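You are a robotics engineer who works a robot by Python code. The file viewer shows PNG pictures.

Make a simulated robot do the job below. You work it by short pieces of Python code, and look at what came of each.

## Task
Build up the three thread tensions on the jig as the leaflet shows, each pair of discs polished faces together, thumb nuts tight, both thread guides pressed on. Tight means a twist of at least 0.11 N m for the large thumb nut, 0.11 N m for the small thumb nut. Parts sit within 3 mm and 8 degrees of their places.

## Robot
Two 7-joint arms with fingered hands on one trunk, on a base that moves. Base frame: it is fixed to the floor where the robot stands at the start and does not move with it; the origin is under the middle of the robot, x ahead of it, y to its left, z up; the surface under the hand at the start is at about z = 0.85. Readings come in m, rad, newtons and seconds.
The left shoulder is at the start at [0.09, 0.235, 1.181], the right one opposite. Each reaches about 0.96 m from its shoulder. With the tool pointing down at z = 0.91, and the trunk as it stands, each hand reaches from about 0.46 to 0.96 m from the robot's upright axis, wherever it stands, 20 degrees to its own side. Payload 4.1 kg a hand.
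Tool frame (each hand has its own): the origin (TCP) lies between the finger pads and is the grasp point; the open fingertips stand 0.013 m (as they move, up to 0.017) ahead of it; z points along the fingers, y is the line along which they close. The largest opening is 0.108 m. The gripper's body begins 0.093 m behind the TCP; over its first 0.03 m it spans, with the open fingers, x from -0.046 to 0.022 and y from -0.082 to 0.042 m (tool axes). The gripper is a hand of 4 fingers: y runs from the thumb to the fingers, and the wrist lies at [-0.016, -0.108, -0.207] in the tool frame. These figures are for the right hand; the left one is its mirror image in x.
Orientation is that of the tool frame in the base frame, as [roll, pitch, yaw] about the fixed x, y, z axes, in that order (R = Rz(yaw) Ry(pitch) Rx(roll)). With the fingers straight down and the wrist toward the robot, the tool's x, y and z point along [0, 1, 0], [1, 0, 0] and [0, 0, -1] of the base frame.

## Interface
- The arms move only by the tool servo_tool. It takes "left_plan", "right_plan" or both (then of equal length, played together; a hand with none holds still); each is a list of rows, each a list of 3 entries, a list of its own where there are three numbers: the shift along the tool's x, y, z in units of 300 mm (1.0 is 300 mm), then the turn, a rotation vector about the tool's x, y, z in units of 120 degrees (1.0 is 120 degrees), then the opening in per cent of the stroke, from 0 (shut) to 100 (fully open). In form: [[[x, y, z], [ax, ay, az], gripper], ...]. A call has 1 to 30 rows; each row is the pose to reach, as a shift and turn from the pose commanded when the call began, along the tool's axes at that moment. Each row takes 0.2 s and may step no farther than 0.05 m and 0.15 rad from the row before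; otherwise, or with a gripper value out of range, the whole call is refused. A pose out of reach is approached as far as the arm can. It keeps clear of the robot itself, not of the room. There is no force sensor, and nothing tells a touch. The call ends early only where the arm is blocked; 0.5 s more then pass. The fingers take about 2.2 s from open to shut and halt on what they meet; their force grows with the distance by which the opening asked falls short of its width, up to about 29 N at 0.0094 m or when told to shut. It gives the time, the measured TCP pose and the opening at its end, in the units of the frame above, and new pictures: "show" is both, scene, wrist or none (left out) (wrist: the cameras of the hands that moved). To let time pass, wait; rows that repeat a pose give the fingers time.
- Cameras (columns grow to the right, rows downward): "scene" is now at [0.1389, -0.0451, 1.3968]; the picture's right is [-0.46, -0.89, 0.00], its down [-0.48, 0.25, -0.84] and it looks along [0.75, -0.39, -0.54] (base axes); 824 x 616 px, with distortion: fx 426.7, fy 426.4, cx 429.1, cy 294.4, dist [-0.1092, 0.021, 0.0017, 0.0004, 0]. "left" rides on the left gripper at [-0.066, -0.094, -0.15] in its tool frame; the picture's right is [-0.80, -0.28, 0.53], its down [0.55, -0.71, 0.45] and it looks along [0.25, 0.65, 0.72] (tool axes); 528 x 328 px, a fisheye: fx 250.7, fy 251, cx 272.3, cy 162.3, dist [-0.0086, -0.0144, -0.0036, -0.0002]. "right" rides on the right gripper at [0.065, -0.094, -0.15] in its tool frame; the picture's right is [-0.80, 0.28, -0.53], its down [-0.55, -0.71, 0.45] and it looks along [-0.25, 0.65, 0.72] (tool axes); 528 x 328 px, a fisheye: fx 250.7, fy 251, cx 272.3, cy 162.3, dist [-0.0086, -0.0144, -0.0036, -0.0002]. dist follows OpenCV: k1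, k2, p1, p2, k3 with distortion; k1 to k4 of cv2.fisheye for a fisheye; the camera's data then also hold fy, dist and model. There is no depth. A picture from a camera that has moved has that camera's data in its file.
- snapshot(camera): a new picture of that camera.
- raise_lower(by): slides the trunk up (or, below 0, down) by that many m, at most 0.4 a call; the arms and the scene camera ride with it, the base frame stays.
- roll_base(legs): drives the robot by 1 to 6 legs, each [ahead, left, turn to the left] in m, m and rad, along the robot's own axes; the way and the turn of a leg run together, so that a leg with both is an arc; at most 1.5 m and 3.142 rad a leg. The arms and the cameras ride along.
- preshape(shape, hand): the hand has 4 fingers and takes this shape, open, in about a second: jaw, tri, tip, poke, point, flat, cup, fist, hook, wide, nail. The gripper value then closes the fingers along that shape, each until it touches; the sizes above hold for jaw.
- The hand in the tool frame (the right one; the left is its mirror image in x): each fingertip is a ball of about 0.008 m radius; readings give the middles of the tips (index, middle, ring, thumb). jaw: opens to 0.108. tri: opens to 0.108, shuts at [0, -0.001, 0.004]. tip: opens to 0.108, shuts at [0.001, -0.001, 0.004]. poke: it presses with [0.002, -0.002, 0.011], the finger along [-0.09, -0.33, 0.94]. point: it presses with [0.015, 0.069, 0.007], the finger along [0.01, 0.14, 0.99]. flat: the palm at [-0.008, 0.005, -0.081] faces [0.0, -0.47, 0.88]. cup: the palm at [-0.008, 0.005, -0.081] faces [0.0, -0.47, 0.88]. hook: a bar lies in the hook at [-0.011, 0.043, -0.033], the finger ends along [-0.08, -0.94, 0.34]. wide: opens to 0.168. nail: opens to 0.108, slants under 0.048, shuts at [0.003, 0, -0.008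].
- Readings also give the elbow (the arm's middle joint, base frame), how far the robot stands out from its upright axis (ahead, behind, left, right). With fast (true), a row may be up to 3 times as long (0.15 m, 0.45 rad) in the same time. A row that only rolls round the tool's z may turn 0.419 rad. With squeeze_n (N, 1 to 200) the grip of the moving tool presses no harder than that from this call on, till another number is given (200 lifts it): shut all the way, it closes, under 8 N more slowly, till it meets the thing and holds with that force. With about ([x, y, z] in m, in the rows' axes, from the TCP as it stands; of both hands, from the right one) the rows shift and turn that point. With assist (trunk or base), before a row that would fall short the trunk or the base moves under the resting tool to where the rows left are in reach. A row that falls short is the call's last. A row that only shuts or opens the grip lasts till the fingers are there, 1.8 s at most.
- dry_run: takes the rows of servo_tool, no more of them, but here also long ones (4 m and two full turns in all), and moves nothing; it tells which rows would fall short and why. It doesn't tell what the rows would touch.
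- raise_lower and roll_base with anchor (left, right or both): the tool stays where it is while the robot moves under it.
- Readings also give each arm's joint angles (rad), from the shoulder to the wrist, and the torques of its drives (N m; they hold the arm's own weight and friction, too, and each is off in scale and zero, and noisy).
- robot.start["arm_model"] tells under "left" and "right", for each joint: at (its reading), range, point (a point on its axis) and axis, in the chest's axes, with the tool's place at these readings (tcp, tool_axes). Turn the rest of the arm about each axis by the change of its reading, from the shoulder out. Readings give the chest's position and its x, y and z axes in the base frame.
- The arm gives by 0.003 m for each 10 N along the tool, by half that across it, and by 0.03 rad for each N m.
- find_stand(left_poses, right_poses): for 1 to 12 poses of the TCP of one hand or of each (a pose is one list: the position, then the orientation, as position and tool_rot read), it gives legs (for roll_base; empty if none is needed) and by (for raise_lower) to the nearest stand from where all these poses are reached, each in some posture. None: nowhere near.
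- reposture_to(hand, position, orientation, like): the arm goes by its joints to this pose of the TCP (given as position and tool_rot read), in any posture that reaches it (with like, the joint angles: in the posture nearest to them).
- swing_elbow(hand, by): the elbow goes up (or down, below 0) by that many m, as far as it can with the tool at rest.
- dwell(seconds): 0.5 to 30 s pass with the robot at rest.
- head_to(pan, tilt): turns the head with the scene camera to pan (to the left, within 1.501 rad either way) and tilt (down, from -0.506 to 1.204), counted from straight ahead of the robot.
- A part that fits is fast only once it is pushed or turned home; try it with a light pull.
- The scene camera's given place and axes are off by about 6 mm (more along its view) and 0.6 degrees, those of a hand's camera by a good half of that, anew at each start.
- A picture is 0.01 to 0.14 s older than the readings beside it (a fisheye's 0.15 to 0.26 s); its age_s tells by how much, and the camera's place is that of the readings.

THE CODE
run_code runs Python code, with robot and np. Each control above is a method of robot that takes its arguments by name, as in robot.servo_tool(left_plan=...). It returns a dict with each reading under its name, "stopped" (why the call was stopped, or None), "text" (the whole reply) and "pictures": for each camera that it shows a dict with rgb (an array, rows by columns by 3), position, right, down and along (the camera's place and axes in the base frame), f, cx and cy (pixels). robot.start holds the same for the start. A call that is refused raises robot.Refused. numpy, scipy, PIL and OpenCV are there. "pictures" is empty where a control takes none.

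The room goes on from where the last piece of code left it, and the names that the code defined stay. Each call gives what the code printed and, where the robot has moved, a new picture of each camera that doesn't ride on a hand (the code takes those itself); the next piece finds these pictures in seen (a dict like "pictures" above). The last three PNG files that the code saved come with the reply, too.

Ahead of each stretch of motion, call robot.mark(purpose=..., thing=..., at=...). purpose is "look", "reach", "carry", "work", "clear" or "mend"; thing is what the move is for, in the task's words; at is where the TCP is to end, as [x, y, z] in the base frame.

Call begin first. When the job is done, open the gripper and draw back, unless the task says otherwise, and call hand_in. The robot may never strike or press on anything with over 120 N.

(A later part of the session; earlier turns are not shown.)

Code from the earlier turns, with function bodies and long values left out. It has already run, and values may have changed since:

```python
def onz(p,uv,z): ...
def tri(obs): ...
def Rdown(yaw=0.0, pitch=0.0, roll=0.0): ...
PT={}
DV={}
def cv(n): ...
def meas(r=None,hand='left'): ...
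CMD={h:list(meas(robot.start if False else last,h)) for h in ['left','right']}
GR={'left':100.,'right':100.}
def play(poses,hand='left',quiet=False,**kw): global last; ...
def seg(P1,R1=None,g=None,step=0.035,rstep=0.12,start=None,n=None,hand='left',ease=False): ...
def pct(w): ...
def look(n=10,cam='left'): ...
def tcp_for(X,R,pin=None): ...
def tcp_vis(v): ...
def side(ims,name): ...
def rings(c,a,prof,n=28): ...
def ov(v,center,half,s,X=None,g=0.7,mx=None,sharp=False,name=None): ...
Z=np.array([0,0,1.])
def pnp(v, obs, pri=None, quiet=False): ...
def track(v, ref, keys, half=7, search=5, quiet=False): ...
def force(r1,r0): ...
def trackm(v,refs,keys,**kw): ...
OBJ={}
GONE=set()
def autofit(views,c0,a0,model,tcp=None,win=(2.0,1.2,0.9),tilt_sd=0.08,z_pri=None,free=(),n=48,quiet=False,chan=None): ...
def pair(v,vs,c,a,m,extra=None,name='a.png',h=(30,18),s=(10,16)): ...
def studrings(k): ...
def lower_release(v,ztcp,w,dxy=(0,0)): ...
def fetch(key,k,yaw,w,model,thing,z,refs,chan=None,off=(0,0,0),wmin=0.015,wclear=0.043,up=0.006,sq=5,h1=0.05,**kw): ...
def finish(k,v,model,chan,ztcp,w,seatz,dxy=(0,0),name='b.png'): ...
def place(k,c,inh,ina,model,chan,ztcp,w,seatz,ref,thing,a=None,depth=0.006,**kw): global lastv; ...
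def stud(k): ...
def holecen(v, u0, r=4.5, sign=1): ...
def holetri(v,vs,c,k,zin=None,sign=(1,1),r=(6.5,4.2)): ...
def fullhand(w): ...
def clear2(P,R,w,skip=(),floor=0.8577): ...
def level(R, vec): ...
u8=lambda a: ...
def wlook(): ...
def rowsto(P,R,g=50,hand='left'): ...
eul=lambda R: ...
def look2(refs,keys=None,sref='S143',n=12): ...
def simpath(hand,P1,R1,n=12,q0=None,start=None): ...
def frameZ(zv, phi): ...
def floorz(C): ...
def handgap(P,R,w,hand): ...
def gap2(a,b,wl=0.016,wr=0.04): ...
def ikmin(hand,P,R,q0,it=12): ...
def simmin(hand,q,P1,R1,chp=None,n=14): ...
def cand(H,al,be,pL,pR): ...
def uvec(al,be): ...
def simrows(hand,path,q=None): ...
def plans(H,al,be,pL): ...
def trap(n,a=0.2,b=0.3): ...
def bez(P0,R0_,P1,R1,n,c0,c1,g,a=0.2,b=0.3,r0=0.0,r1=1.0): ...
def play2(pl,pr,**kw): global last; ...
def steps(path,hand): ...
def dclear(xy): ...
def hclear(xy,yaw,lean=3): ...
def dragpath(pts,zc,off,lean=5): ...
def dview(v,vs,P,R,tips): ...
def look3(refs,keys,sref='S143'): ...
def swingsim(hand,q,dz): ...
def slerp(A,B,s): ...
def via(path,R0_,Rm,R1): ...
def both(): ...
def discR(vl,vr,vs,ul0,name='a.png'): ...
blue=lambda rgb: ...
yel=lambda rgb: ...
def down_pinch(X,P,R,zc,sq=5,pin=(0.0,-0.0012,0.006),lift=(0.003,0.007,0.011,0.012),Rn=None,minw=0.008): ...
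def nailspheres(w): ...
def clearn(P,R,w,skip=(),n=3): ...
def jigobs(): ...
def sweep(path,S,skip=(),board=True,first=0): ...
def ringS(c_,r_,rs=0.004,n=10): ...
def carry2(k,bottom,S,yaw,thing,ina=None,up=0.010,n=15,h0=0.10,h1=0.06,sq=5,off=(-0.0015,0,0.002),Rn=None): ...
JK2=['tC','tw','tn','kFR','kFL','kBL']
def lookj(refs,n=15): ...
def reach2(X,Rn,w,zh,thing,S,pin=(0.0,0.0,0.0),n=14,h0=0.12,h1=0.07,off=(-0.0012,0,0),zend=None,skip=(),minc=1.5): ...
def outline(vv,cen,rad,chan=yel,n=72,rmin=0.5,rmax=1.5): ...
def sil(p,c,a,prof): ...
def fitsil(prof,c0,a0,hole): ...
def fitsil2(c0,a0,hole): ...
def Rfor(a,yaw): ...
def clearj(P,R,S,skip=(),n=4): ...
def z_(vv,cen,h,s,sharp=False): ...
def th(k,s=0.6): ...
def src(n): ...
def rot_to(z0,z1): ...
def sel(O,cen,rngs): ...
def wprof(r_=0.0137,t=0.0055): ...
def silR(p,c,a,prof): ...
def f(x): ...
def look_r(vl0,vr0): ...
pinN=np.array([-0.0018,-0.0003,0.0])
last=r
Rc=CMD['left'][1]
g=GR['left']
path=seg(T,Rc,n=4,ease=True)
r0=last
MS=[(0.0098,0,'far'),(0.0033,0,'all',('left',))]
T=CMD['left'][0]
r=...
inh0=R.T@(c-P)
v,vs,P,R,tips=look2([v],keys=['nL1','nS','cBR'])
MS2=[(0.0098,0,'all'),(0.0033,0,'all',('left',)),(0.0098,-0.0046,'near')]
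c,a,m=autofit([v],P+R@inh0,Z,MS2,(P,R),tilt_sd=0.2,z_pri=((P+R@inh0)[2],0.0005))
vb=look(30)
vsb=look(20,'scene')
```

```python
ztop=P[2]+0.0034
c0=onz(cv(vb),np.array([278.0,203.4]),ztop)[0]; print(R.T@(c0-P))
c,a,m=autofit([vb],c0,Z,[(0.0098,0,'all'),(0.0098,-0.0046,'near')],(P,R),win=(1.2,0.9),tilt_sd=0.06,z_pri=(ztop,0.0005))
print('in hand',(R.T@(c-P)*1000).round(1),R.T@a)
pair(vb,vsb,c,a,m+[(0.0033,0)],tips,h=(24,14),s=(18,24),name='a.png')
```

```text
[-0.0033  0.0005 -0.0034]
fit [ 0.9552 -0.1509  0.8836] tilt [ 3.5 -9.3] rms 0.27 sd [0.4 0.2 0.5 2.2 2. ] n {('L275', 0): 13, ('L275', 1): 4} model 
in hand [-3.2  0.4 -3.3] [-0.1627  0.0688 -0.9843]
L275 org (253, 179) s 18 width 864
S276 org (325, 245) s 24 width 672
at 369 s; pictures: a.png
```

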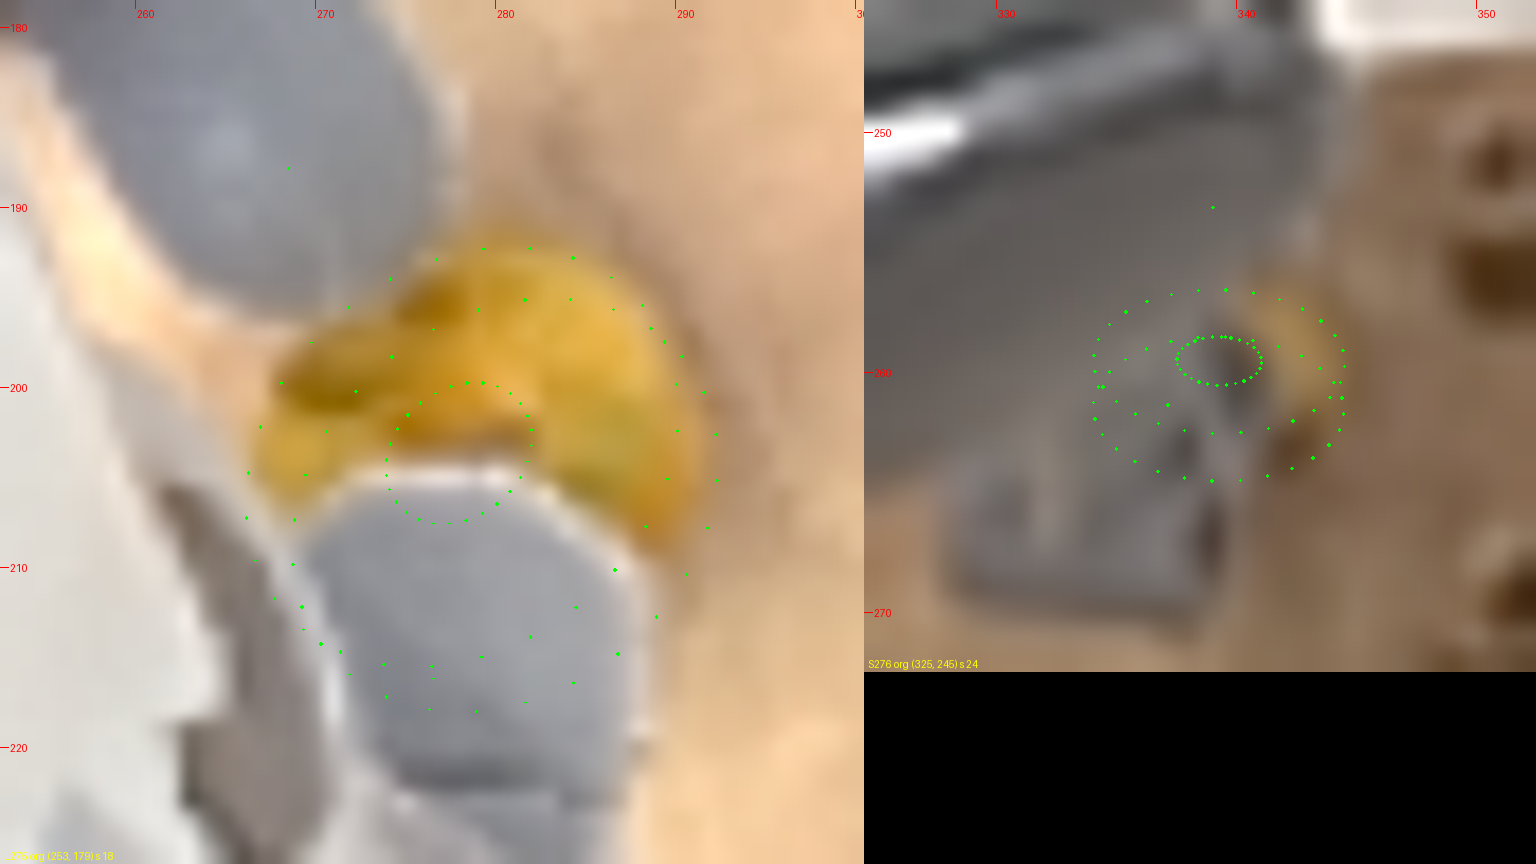

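```python
inh=R.T@(c-P); ina=R.T@a; S3=stud('s3')
Sn=np.r_[nailspheres(0.012),ringS(inh+[0,0,0.003],0.0098,0.0035)]
P0,R0_=CMD['left']; M1=np.array([0.845,-0.195,0.902]); Rm=Rdown(-38)
path=bez(P0,R0_,M1,Rm,8,np.array([-0.01,0,0.02]),np.array([0.03,0.018,0.0]),0,a=0.35,b=0.35)
print(sweep(path,Sn,skip=('wS',)),steps(path,'left'),np.round(simrows('left',path)[1:5],2))
robot.mark(purpose='carry',thing='small brass washer onto right stud',at=[*S3[:2],0.893])
r=play(path,squeeze_n=4)
v=look(20); vs=look(8,'scene')
side([ov(vb,(279,203),24,14,g=0.9),ov(v,(279,203),24,14,g=0.9),ov(vs,meas(last,'left')[0],16,21,sharp=True)],'a.png')
```

```text
[('pin24', 14.9), ('cL2', 16.9), ('peg24', 17.0), ('cS', 17.9)] (0.024, 0.12) [0.   0.63 0.63 1.06]
t=371.3 P=[ 0.8411 -0.1945  0.9019] yaw=-38.1 dP(mm)=[-3.9  0.5 -0.1] dR(mrad)=[-1. -4. -2.] w=0.0092 stopped=None
  tips [[-0.0028, 0.0138, -0.0072], [0.01, -0.0034, -0.0581], [0.0269, -0.0059, -0.0654], [-0.0011, -0.0116, -0.0088]] 
  q [1.08, 0.78, -1.103, 1.913, 0.899, -1.103, 0.709] elbow [0.5846, 0.1759, 1.079] tau [15.92, 4.56, 11.14, 1.84, -0.9, 0.94, 0.13]
view L277
view S278
L275 org (255, 179) s 14 width 672
L277 org (255, 179) s 14 width 672
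S278 org (344, 275) s 21 width 672
at 371 s; pictures: scene
```

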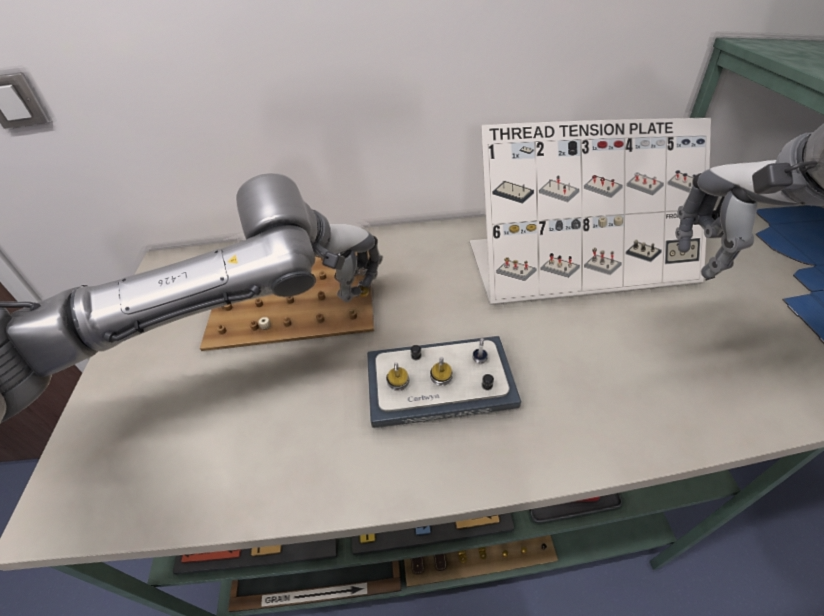

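```python
side([ov(vb,(279,203),24,14,g=0.9),ov(v,(279,203),24,14,g=0.9),ov(vs,meas(last,'left')[0],16,21,sharp=True)],'b.png')
```

```text
L275 org (255, 179) s 14 width 672
L277 org (255, 179) s 14 width 672
S278 org (344, 275) s 21 width 672
at 371 s; pictures: none, as the robot has not moved
```

View b.png

```text
The path b.png is not an absolute path, it should start with `/`. Maybe you meant /b.png?
```

```python
import os,time; print(os.getcwd(), [(f,os.path.getmtime(f)) for f in ('a.png','b.png')])
side([ov(vb,(279,203),24,14,g=0.9),ov(v,(279,203),24,14,g=0.9)],'c.png'); ov(vs,meas(last,'left')[0],16,21,sharp=True,name='d.png')
```

```text
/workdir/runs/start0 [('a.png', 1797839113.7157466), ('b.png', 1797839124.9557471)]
L275 org (255, 179) s 14 width 672
L277 org (255, 179) s 14 width 672
S278 org (344, 275) s 21 width 672
at 371 s; pictures: c.png, d.png
```

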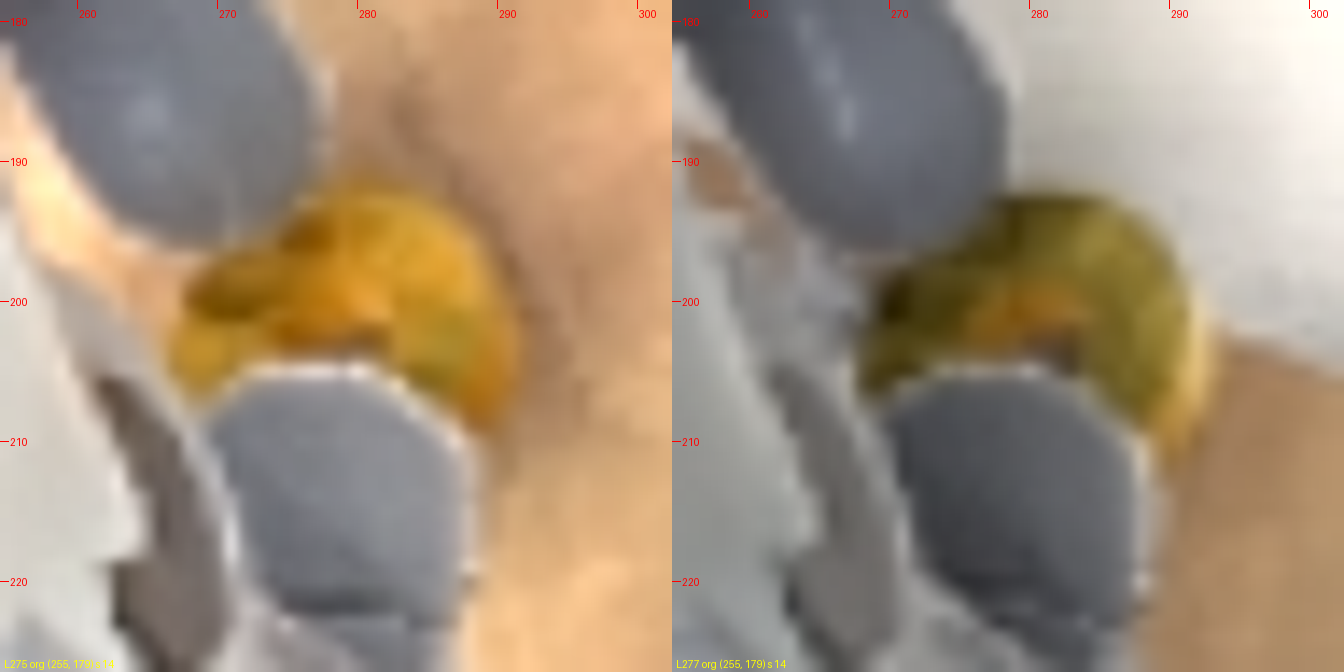

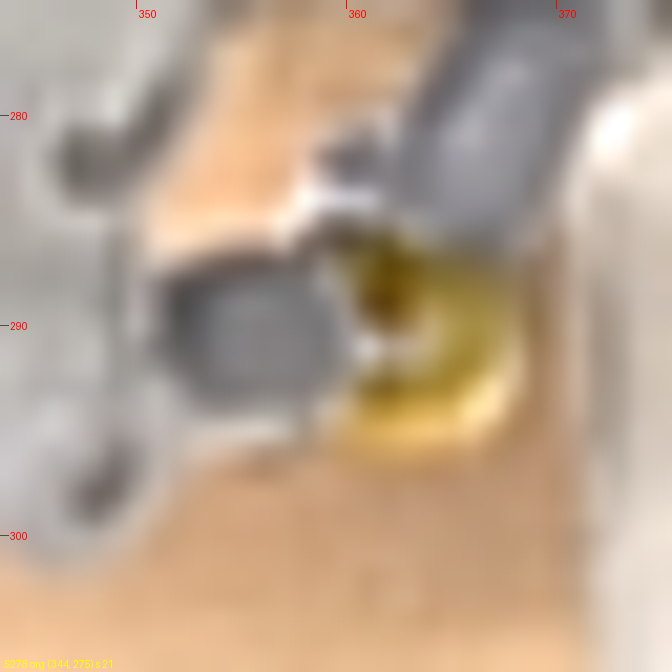

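```python
o=trackm(v,['L199','L203','L142','L144','L217','L219','L273'],['nL1','nS','cFR','kBL']); print(o)
if len(o)>=2: pnp(v,o,pri=np.r_[[.002]*3,[.002]*3])
pnp(vs,track(vs,'S143',JK2+['nS'],5,3),quiet=True)
P,R=tcp_vis(v); print(P,(P-CMD['left'][0])*1000)
c0=P+R@(inh+[-0.001,0,0])
c,a,m=autofit([v,vs],c0,R@ina,[(0.0098,0,'all'),(0.0098,-0.0046,'near')],(P,R),win=(1.2,0.9),tilt_sd=0.15)
print('in hand',(R.T@(c-P)*1000).round(1),R.T@a)
e1=np.array([0.9993,0.037,0]); e2=np.array([-0.0366,0.9993,0]); CF=PT['cFR']
Xc=np.r_[[CF+e1*d for d in np.arange(0,0.04,0.004)],[CF+e2*d for d in np.arange(0,0.04,0.004)]]
side([ov(v,(290,220),40,10,np.r_[rings(c,a,m+[(0.0033,0)]),Xc]),ov(vs,(365,310),(24,30),13,np.r_[rings(c,a,m),Xc],sharp=True)],'a.png')
```

```text
{'nL1': array([191.2751, 286.001 ]), 'cFR': array([358.2179, 222.7615]), 'kBL': array([448.1426, 243.1006])}
L277 dv [ 1.2  0.8 -1.4 -0.   0.5  3.5] res {'nL1': [0.2, 0.1], 'cFR': [-0.5, 0.6], 'kBL': [0.1, -0.5]}
[ 0.8426 -0.194   0.9035] [-2.3762  0.9522  1.4915]
fit [ 0.8414 -0.1975  0.9053] tilt [ -3.4 -13.2] rms 0.32 sd [0.6 0.2 0.7 1.2 2.1] n {('L277', 0): 18, ('L277', 1): 6, ('S278', 0): 10, ('S278', 1): 2} model 
in hand [-3.4  1.1 -1.8] [-0.2132  0.0981 -0.9721]
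L277 org (250, 180) s 10 width 800
S278 org (341, 280) s 13 width 624
at 371 s; pictures: a.png
```

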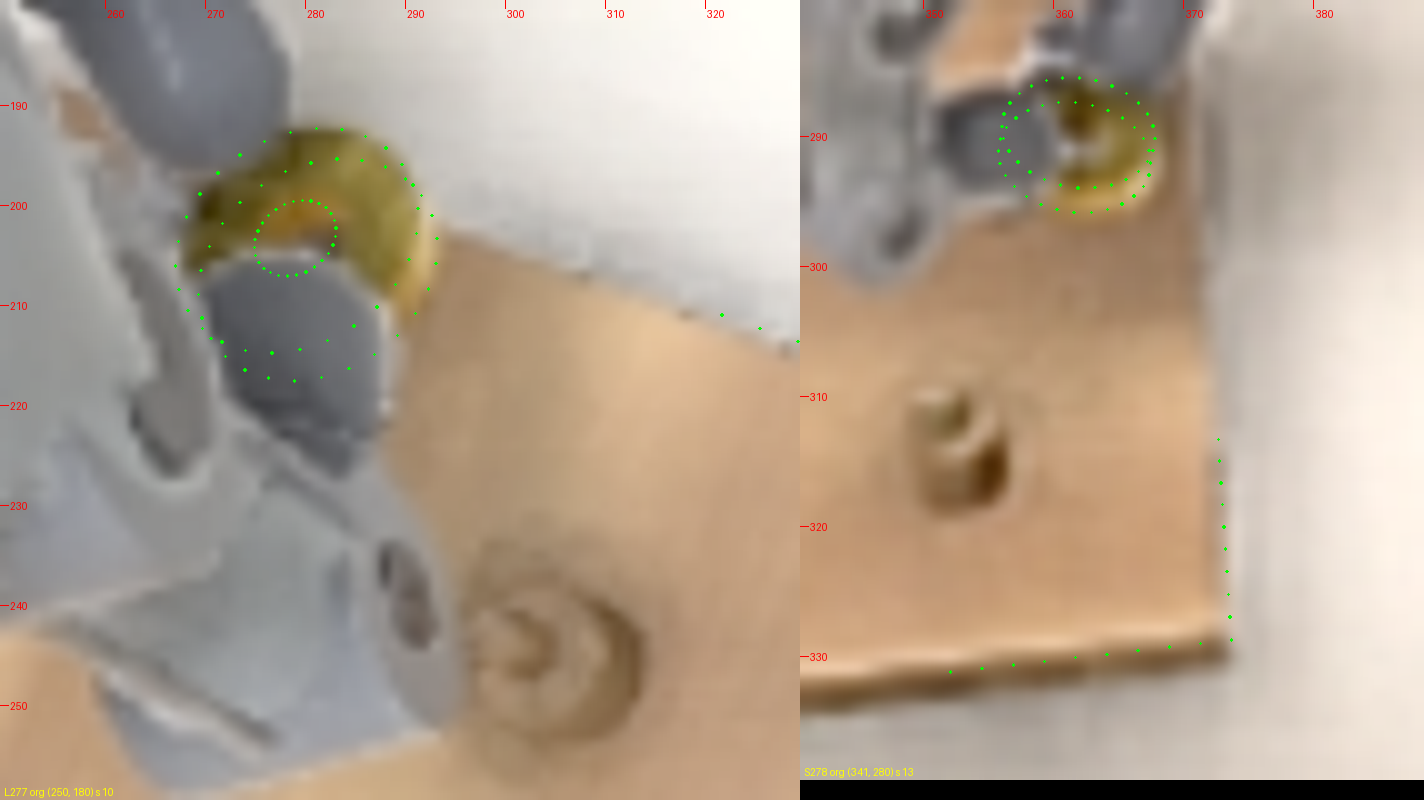

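```python
bot=R.T@(c-a*0.0056-P); Rk=Rdown(-43); K=np.array([0.7999,-0.2060,0.8585])
T=K-Rk@bot-np.array([-0.0018,0.0003,0.0]); T[2]=0.8612
P0,R0_=CMD['left']
path=bez(P0,R0_,T,Rk,7,np.array([-0.025,-0.006,0.0]),np.array([0,0,0.025]),0,a=0.25,b=0.45,r1=0.7)
print(T,sweep(path,Sn,skip=('wS',)),steps(path,'left'))
robot.mark(purpose='mend',thing='small washer slipping in the nails: rest it on the board corner and grip it lower',at=T.tolist())
r=play(path+[(T,Rk,0)],squeeze_n=4)
v=look(15); vs=look(6,'scene'); pnp(vs,track(vs,'S143',JK2+['nS'],5,3),quiet=True)
side([ov(v,(283,208),36,10,Xc),ov(vs,K,(20,20),18,np.r_[rings(K+[0,0,0.0062],Z,[(0.0098,0)]),Xc],sharp=True)],'a.png')
```

```text
[ 0.8028 -0.2043  0.8612] [('peg04', 22.1), ('pin04', 23.5), ('cS', 37.7), ('pin14', 42.5)] (0.015, 0.027)
t=373.4 P=[ 0.8002 -0.2047  0.863 ] yaw=-42.8 dP(mm)=[-2.6 -0.4  1.8] dR(mrad)=[-7. -1.  4.] w=0.0111 stopped=None
  tips [[-0.0024, 0.0141, -0.0084], [0.0093, -0.0043, -0.0585], [0.0269, -0.0059, -0.0654], [-0.001, -0.0135, -0.0095]] 
  q [0.99, 0.778, -1.136, 1.991, 0.815, -1.065, 0.695] elbow [0.5676, 0.1838, 1.0474] tau [13.68, 4.03, 9.73, 2.96, -0.84, 0.71, 0.14]
view L279
view S280
L279 org (247, 172) s 10 width 720
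S280 org (350, 306) s 18 width 720
at 373 s; pictures: scene, a.png
```

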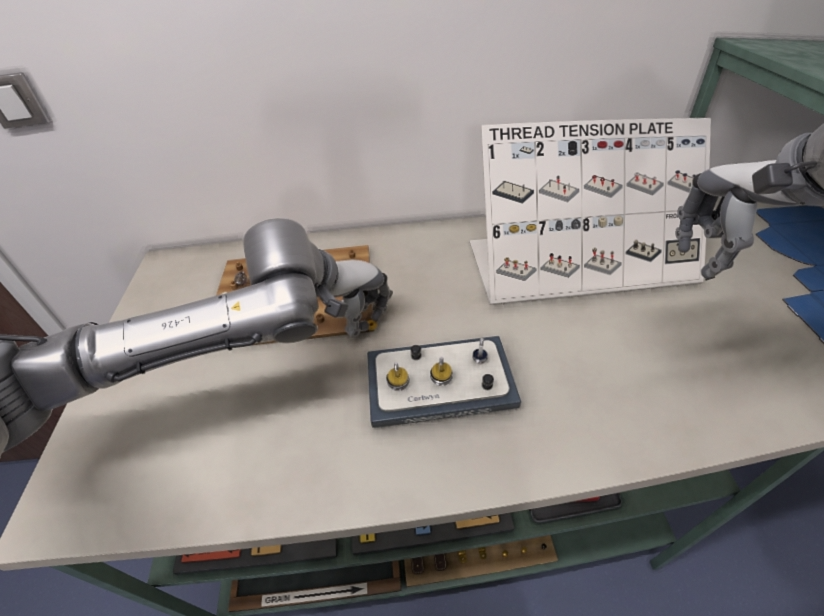

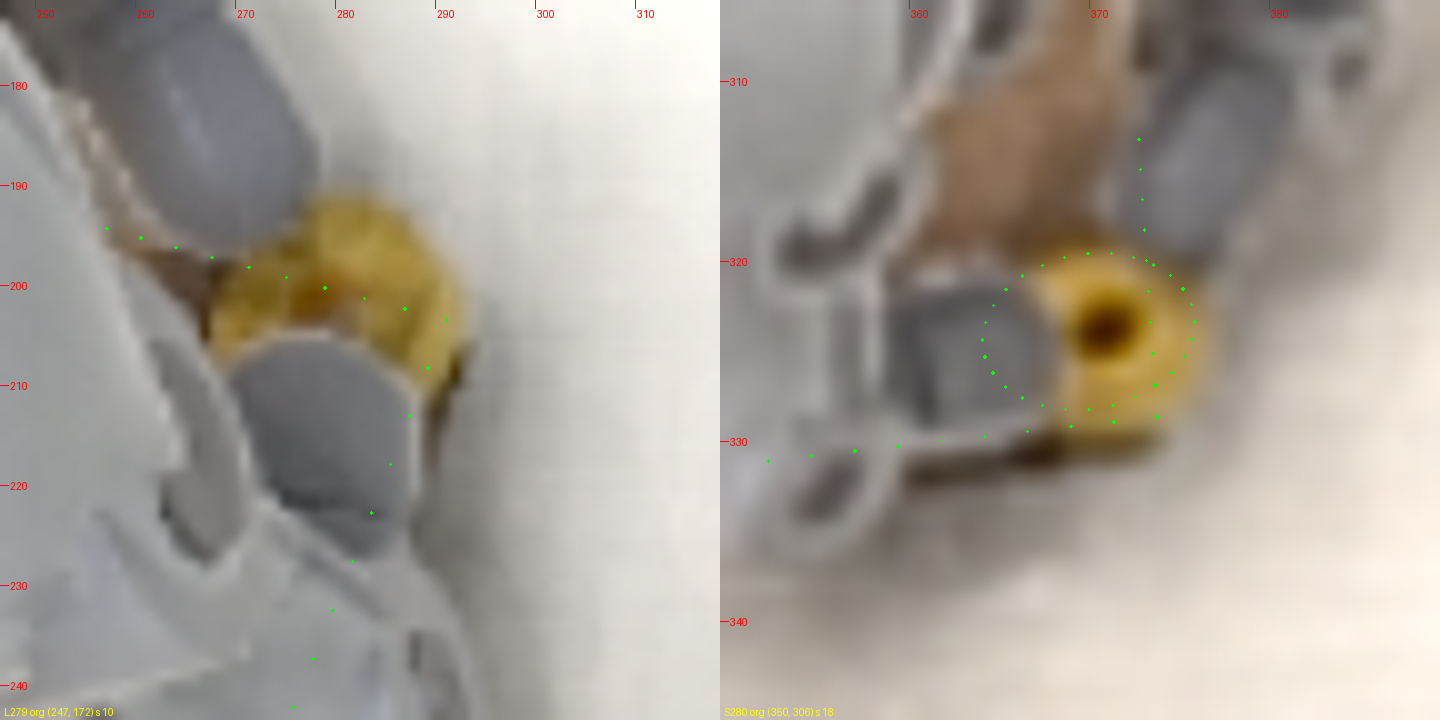

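```python
us,_=holecen(vs,(370.8,323.7),2.2,-1); print(us)
for z_ in (0.864,0.8647,0.8653):
    X=onz(cv(vs),us,z_)[0]; print(z_,X,((X-CF)@e1*1000).round(1),((X-CF)@e2*1000).round(1))
o=trackm(v,['L277','L199','L203','L217','L219'],['nL1','nS','kBL','kFL']); print(o)
if len(o)>=2: pnp(v,o,pri=np.r_[[.002]*3,[.002]*3])
P,R=tcp_vis(v); print(P,(P-CMD['left'][0])*1000)
c,a,m=autofit([v,vs],onz(cv(vs),us,0.8647)[0],Z,[(0.0098,0,'all'),(0.0098,-0.0046,'near')],(P,R),win=(1.2,0.9),tilt_sd=0.06)
print('in hand',(R.T@(c-P)*1000).round(1),R.T@a,((c-CF)@e1*1000).round(1),((c-CF)@e2*1000).round(1))
side([ov(v,(283,208),36,10,np.r_[rings(c,a,m+[(0.0033,0)]),Xc]),ov(vs,K,(20,20),18,np.r_[rings(c,a,m),Xc],sharp=True)],'a.png')
```

```text
[370.895  323.8449]
0.864 [ 0.8005 -0.2075  0.864 ] 6.0 3.9
0.8647 [ 0.7998 -0.2075  0.8647] 5.3 3.8
0.8653 [ 0.7992 -0.2076  0.8653] 4.8 3.8
{'kBL': array([385.6827, 211.5512]), 'nL1': array([143.6574, 278.9307])}
L279 dv [ 0.2  1.1 -0.3  0.4 -0.5 -3. ] res {'kBL': [0.0, 0.1], 'nL1': [-0.0, -0.3]}
[ 0.8016 -0.2035  0.8634] [-1.2589  0.7335  2.2384]
fit [ 0.7993 -0.2064  0.8657] tilt [-2.   1.5] rms 0.36 sd [0.7 0.2 1.  2.4 2.6] n {('L279', 0): 12, ('L279', 1): 5, ('S280', 0): 7, ('S280', 1): 6} model 
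in hand [-3.6  0.3 -2.3] [-0.0081 -0.0366 -0.9993] 4.9 5.0
L279 org (247, 172) s 10 width 720
S280 org (350, 306) s 18 width 720
at 373 s; pictures: a.png
```

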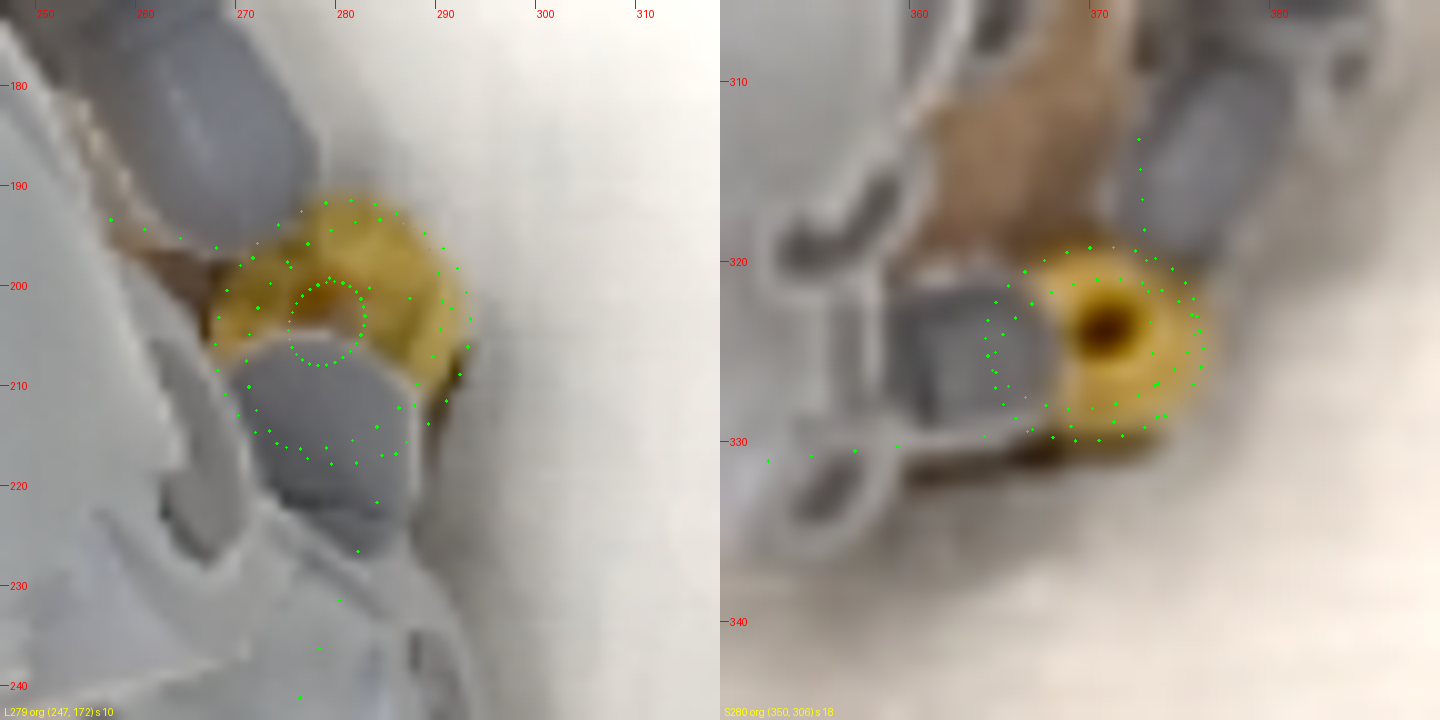

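```python
T0,Rk=CMD['left']; g=pct(0.028)
Wc=np.array([0.7995,-0.2068,0.8653])
T=tcp_for(Wc,R,np.array([-0.0019,-0.0002,0]))-np.array([-0.0015,0.0005,0]); T[2]=0.8543; print(T0,T)
r0=last
r=play([(T0+[0,0,0.001],Rk,g)]+[(T0+(T-T0)*s,Rk,g) for s in (0.1,0.5,0.9,1,1)],squeeze_n=4); print(force(r,r0))
v0=v; v=look(15); vs=look(6,'scene'); pnp(vs,track(vs,'S143',JK2+['nS'],5,3),quiet=True)
o=trackm(v,[v0],['nL1','nS','kBL','kFL']); pnp(v,o,pri=np.r_[[.002]*3,[.002]*3])
P,R=tcp_vis(v); print(P,(P-CMD['left'][0])*1000); tips=P+np.array(last['left_fingertips'])[[0,3]]@R.T
c,a,m=autofit([v],Wc,Z,MS2,(P,R),win=(1.5,0.9),tilt_sd=0.02,z_pri=(0.8653,0.0003))
print('in hand',(R.T@(c-P)*1000).round(1),R.T@a,((c-CF)@e1*1000).round(1),((c-CF)@e2*1000).round(1))
side([ov(v,(278,205),36,10,np.r_[rings(c,a,m),Xc,tips]),ov(vs,K,(20,20),18,np.r_[rings(c,a,m),Xc,tips],sharp=True)],'a.png')
```

```text
[ 0.8028 -0.2043  0.8612] [ 0.8024 -0.206   0.8543]
t=374.8 P=[ 0.8    -0.2057  0.8542] yaw=-42.8 dP(mm)=[-2.4  0.3 -0.1] dR(mrad)=[-7. -1.  4.] w=0.0283 stopped=None
  tips [[-0.0011, 0.022, -0.0081], [0.0093, -0.0041, -0.0505], [0.0269, -0.0064, -0.0596], [0.0, -0.0218, -0.009]] 
  q [0.981, 0.768, -1.143, 1.983, 0.801, -1.059, 0.695] elbow [0.5649, 0.1822, 1.0462] tau [13.94, 4.31, 10.46, 3.19, -1.01, 0.65, 0.16]
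[-0.4  0.8  1.5]
view L281
view S282
L281 dv [ 0.8  0.8 -0.8  0.1 -0.1 -0.5] res {'nL1': [0.0, -0.1], 'kBL': [-0.0, 0.0]}
[ 0.8017 -0.2056  0.8559] [-0.7064  0.4065  1.5982]
fit [ 0.8002 -0.2068  0.8652] tilt [-0.   4.6] rms 0.4 sd [0.3 0.1 0.3 0.8 1.5] n {('L281', 0): 27, ('L281', 1): 13, ('L281', 2): 9} model 
in hand [-1.9 -0.2 -9.3] [ 0.0563 -0.0494 -0.9972] 5.8 4.6
L281 org (242, 169) s 10 width 720
S282 org (350, 306) s 18 width 720
at 375 s; pictures: scene, a.png
```

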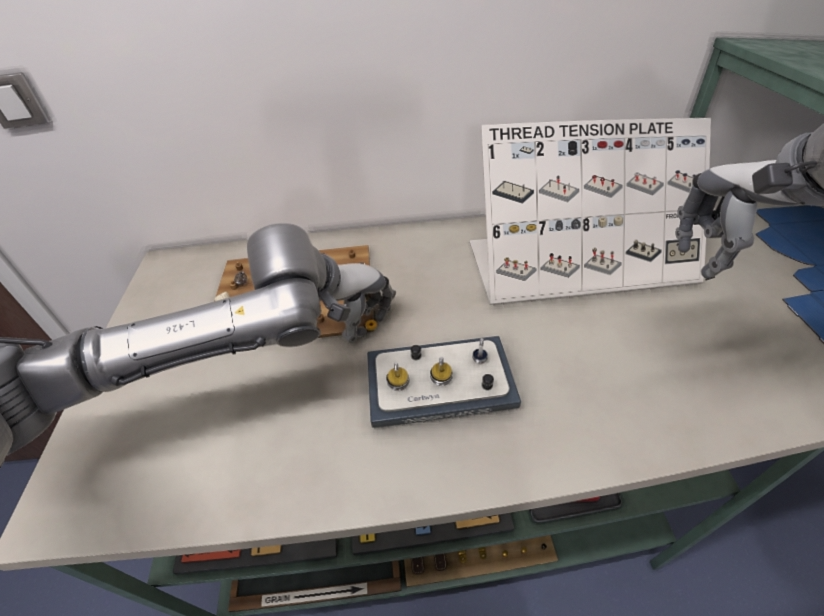

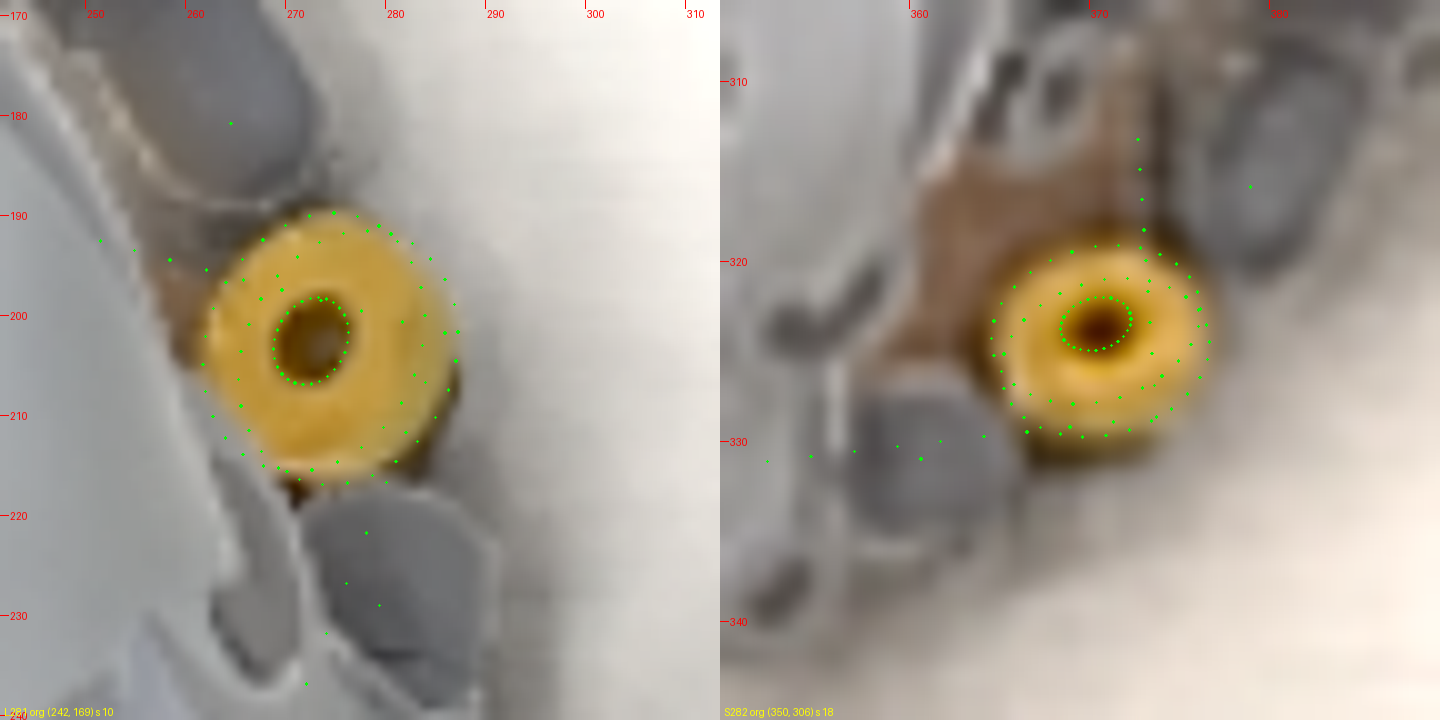

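```python
T=CMD['left'][0]+np.array([0.0002,0.0002,-0.0013])
r=play([(T,Rk,g),(T,Rk,0),(T,Rk,0)],squeeze_n=4)
if r['left_grip_width']>0.009:
    r=play([(T+[0,0,dz],Rk,0) for dz in (0.003,0.008,0.015,0.02)],squeeze_n=4)
v0=v; v=look(15); vs=look(6,'scene'); pnp(vs,track(vs,'S143',JK2+['nS'],5,3),quiet=True)
o=trackm(v,[v0],['nL1','nS','kBL','kFL','cFR']); pnp(v,o,pri=np.r_[[.002]*3,[.002]*3])
P,R=tcp_vis(v); print(P,(P-CMD['left'][0])*1000); tips=P+np.array(last['left_fingertips'])[[0,3]]@R.T
c,a,m=autofit([v,vs],P+R@np.array([-0.0019,0,-0.0102]),Z,MS2,(P,R),win=(1.5,0.9),tilt_sd=0.08)
print('in hand',(R.T@(c-P)*1000).round(1),R.T@a)
side([ov(v,(278,205),36,10,np.r_[rings(c,a,m),tips]),ov(vs,c,(20,20),18,np.r_[rings(c,a,m),tips],sharp=True)],'a.png')
```

```text
t=376.6 P=[ 0.8002 -0.2064  0.8534] yaw=-42.8 dP(mm)=[-2.4 -0.6  0.4] dR(mrad)=[-7. -1.  4.] w=0.0148 stopped=None
  tips [[-0.0029, 0.0133, -0.0066], [0.0088, -0.0037, -0.0578], [0.0261, -0.0061, -0.0652], [0.0008, -0.0183, -0.0097]] 
  q [0.979, 0.768, -1.143, 1.981, 0.798, -1.058, 0.695] elbow [0.566, 0.1847, 1.0416] tau [14.12, 5.02, 10.94, 2.33, -1.22, 0.6, 0.14]
t=377.8 P=[ 0.8014 -0.2064  0.8725] yaw=-42.8 dP(mm)=[-1.2 -0.6 -0.5] dR(mrad)=[-7. -1.  4.] w=0.0149 stopped=None
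  tips [[-0.0029, 0.0133, -0.0066], [0.0088, -0.0037, -0.0578], [0.0261, -0.0061, -0.0652], [-0.0011, -0.0182, -0.009]] 
  q [1.005, 0.778, -1.127, 2.002, 0.831, -1.082, 0.7] elbow [0.5693, 0.179, 1.0543] tau [14.86, 3.48, 10.67, 2.79, -0.97, 0.68, 0.23]
view L283
view S284
L283 dv [ 1.2  1.4 -1.5  0.   0.1  0. ] res {'nL1': [0.0, -0.0], 'kBL': [-0.0, 0.0]}
[ 0.8022 -0.2059  0.8715] [-0.397  -0.0131 -1.4822]
fit [ 0.801  -0.2065  0.8814] tilt [-1.5 -3.7] rms 0.38 sd [0.6 0.1 0.7 1.3 1.6] n {('L283', 0): 21, ('L283', 1): 3, ('L283', 2): 4, ('S284', 0): 13, ('S284', 2): 7} model 
in hand [-1.4 -0.4 -9.9] [-0.0668  0.0288 -0.9973]
L283 org (242, 169) s 10 width 720
S284 org (349, 296) s 18 width 720
at 378 s; pictures: scene, a.png
```

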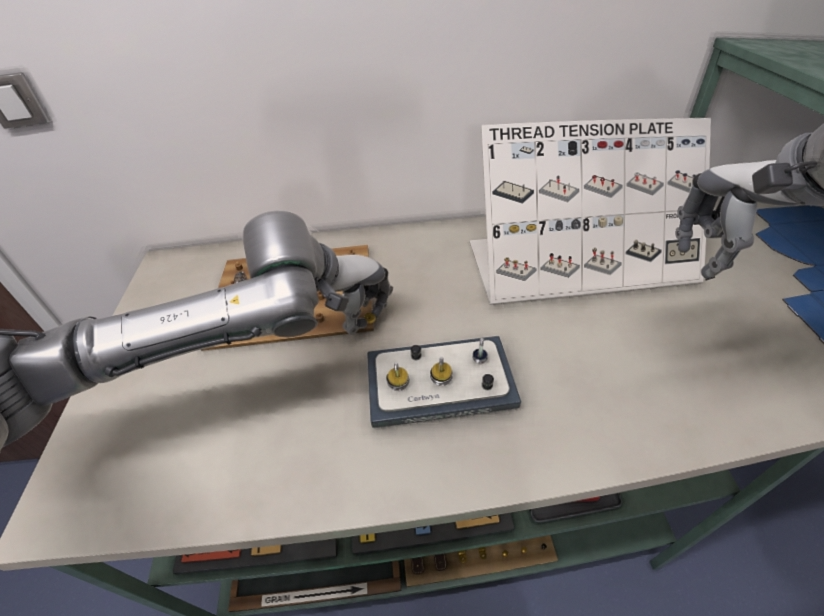

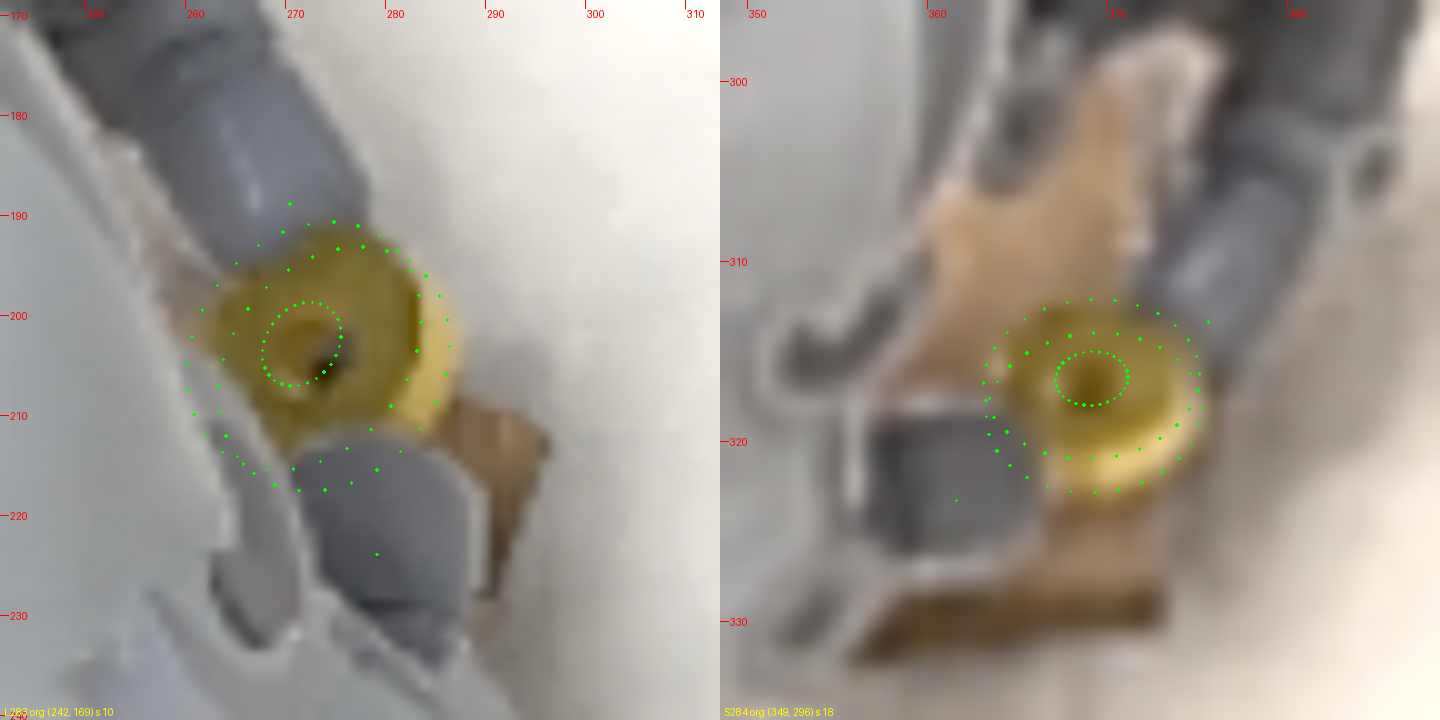

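```python
inh=np.array([-0.0017,-0.0018,-0.0102]); bottom=inh+[0,0,0.0056]
Sn=np.r_[nailspheres(0.016),ringS(inh+[0,0,0.003],0.0098,0.0035)]
GONE.add('wS'); OBJ.pop('wS',None)
r=carry2('s3',bottom,Sn,-80,'small brass washer onto right stud',up=0.009,n=13,h0=0.07,h1=0.05,sq=4,off=(-0.0012,0.0003,0.001))
v,vs,P,R=lookj(['L235','L225','L211','L90','L78','L100'])
c,a,m=autofit([v,vs],P+R@inh,Z,MS2,(P,R),win=(1.5,1.0,0.8),tilt_sd=0.15)
print((c-a*0.0056-S3)*1000,'in hand',(R.T@(c-P)*1000).round(1),R.T@a)
pair(v,vs,c,a,m,studrings('s3'),h=(30,18),s=(12,20))
```

```text
[('s3', 7.1), ('s2', 26.0), ('peg04', 29.6), ('pin04', 29.8)] (0.027, 0.086) [0.   0.47 0.53 1.06]
14 every row is in reach
t=381.1 P=[ 0.6995 -0.3711  0.9266] yaw=-80.0 dP(mm)=[-1.3  0.5  0.4] dR(mrad)=[-2.  1. -1.] w=0.0149 stopped=None
  tips [[-0.0029, 0.0133, -0.0066], [0.0088, -0.0037, -0.0578], [0.0273, -0.0059, -0.0657], [-0.0011, -0.0182, -0.009]] 
  q [1.239, 0.532, -1.182, 2.011, 1.171, -1.058, 0.311] elbow [0.6283, 0.074, 1.0901] tau [14.56, 2.24, 10.74, 1.41, -0.85, 0.92, 0.21]
view L285
L285 dv [-0.3  0.6  0.5  0.3 -0.  -0. ] res {'tw': [0.0, 0.1], 'tn': [0.0, 0.0], 'kFR': [-0.0, 0.4], 'p2t': [-0.0, -0.7]}
view S286
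tcp [ 0.6985 -0.3715  0.9278] [-2.3  0.2  1.6]
fit [ 0.6962 -0.3697  0.9388] tilt [ 3.4 -0.5] rms 0.29 sd [0.2 0.2 0.4 0.8 1.2] n {('L285', 0): 24, ('L285', 1): 9, ('L285', 2): 8, ('S286', 0): 16, ('S286', 2): 8} model 
[-1.7094  0.1858 10.4241] in hand [ -2.   -2.1 -11. ] [ 0.0564  0.0223 -0.9982]
L285 org (242, 173) s 12 width 720
S286 org (463, 314) s 20 width 720
at 381 s; pictures: scene, a.png
```

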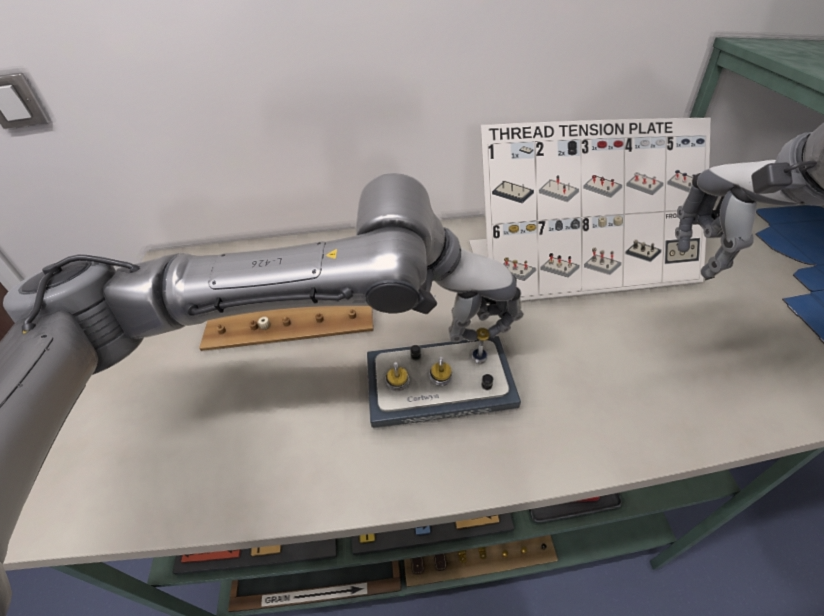

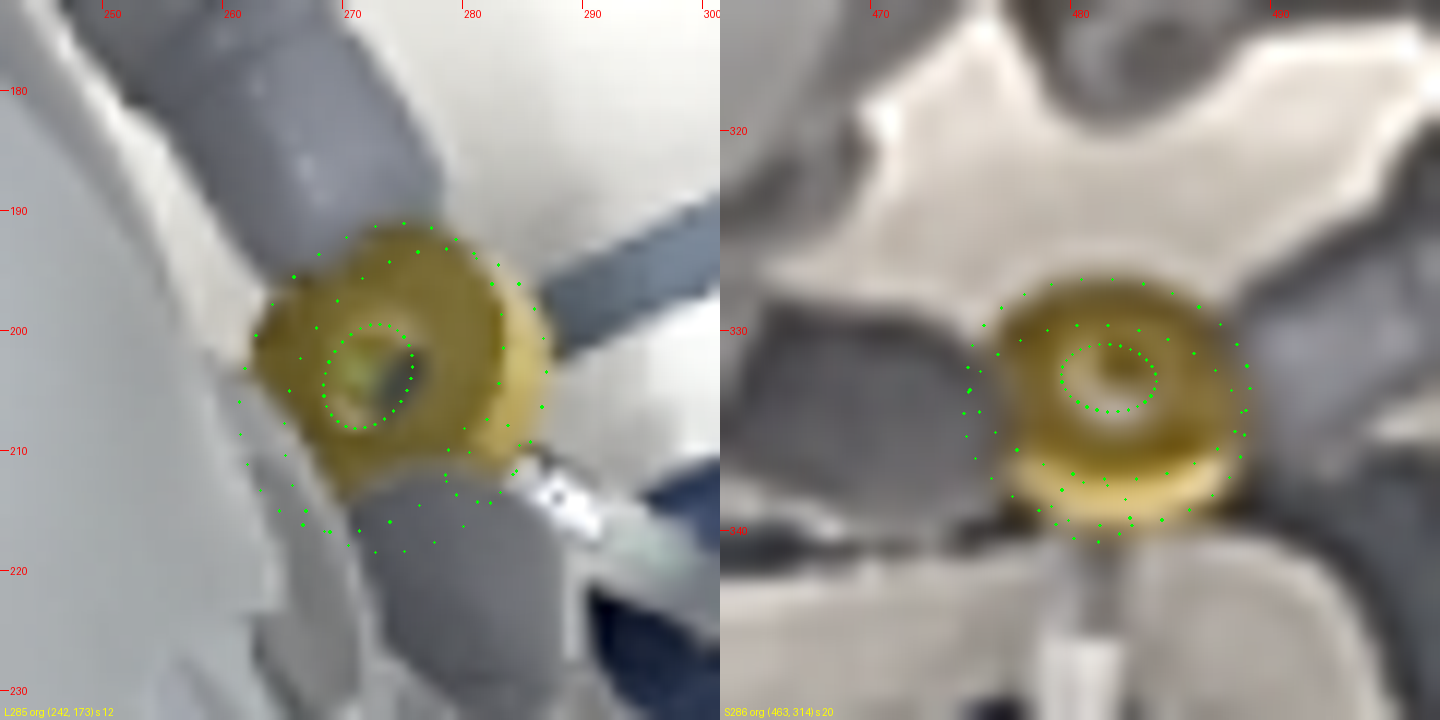

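```python
h,e=tri([(cv(v),(272.8,204.3)),(cv(vs),(482.0,332.1))]); print((h-S3)*1000,e)
a0=np.array([0.12,0,1]); a0/=np.linalg.norm(a0)
c,a,m=autofit([v,vs],h,a0,MS2,(P,R),win=(1.0,0.8,0.7),tilt_sd=0.15,free=[(0,0),(1,0),(2,0)])
print((c-a*0.0056-S3)*1000,'in hand',(R.T@(c-P)*1000).round(1),R.T@a)
pair(v,vs,c,a,m,studrings('s3'),h=(30,18),s=(12,20))
```

```text
[-1.4361  0.2902 16.0739] [array([-0.61, -0.32]), array([-0.16,  0.32])]
fit [ 0.6964 -0.3695  0.9387] tilt [ 6.6 -0.5] rms 0.24 sd [0.2 0.2 0.4 1.1 1.2] n {('L285', 0): 24, ('L285', 1): 9, ('L285', 2): 8, ('S286', 0): 16, ('S286', 2): 8} model [[10.2, 0.0], [3.1, 0.0], [10.1, -4.6]]
[-1.8633  0.4399 10.2948] in hand [ -1.8  -2.3 -10.8] [ 0.1113  0.031  -0.9933]
L285 org (242, 174) s 12 width 720
S286 org (463, 314) s 20 width 720
at 381 s; pictures: a.png
```

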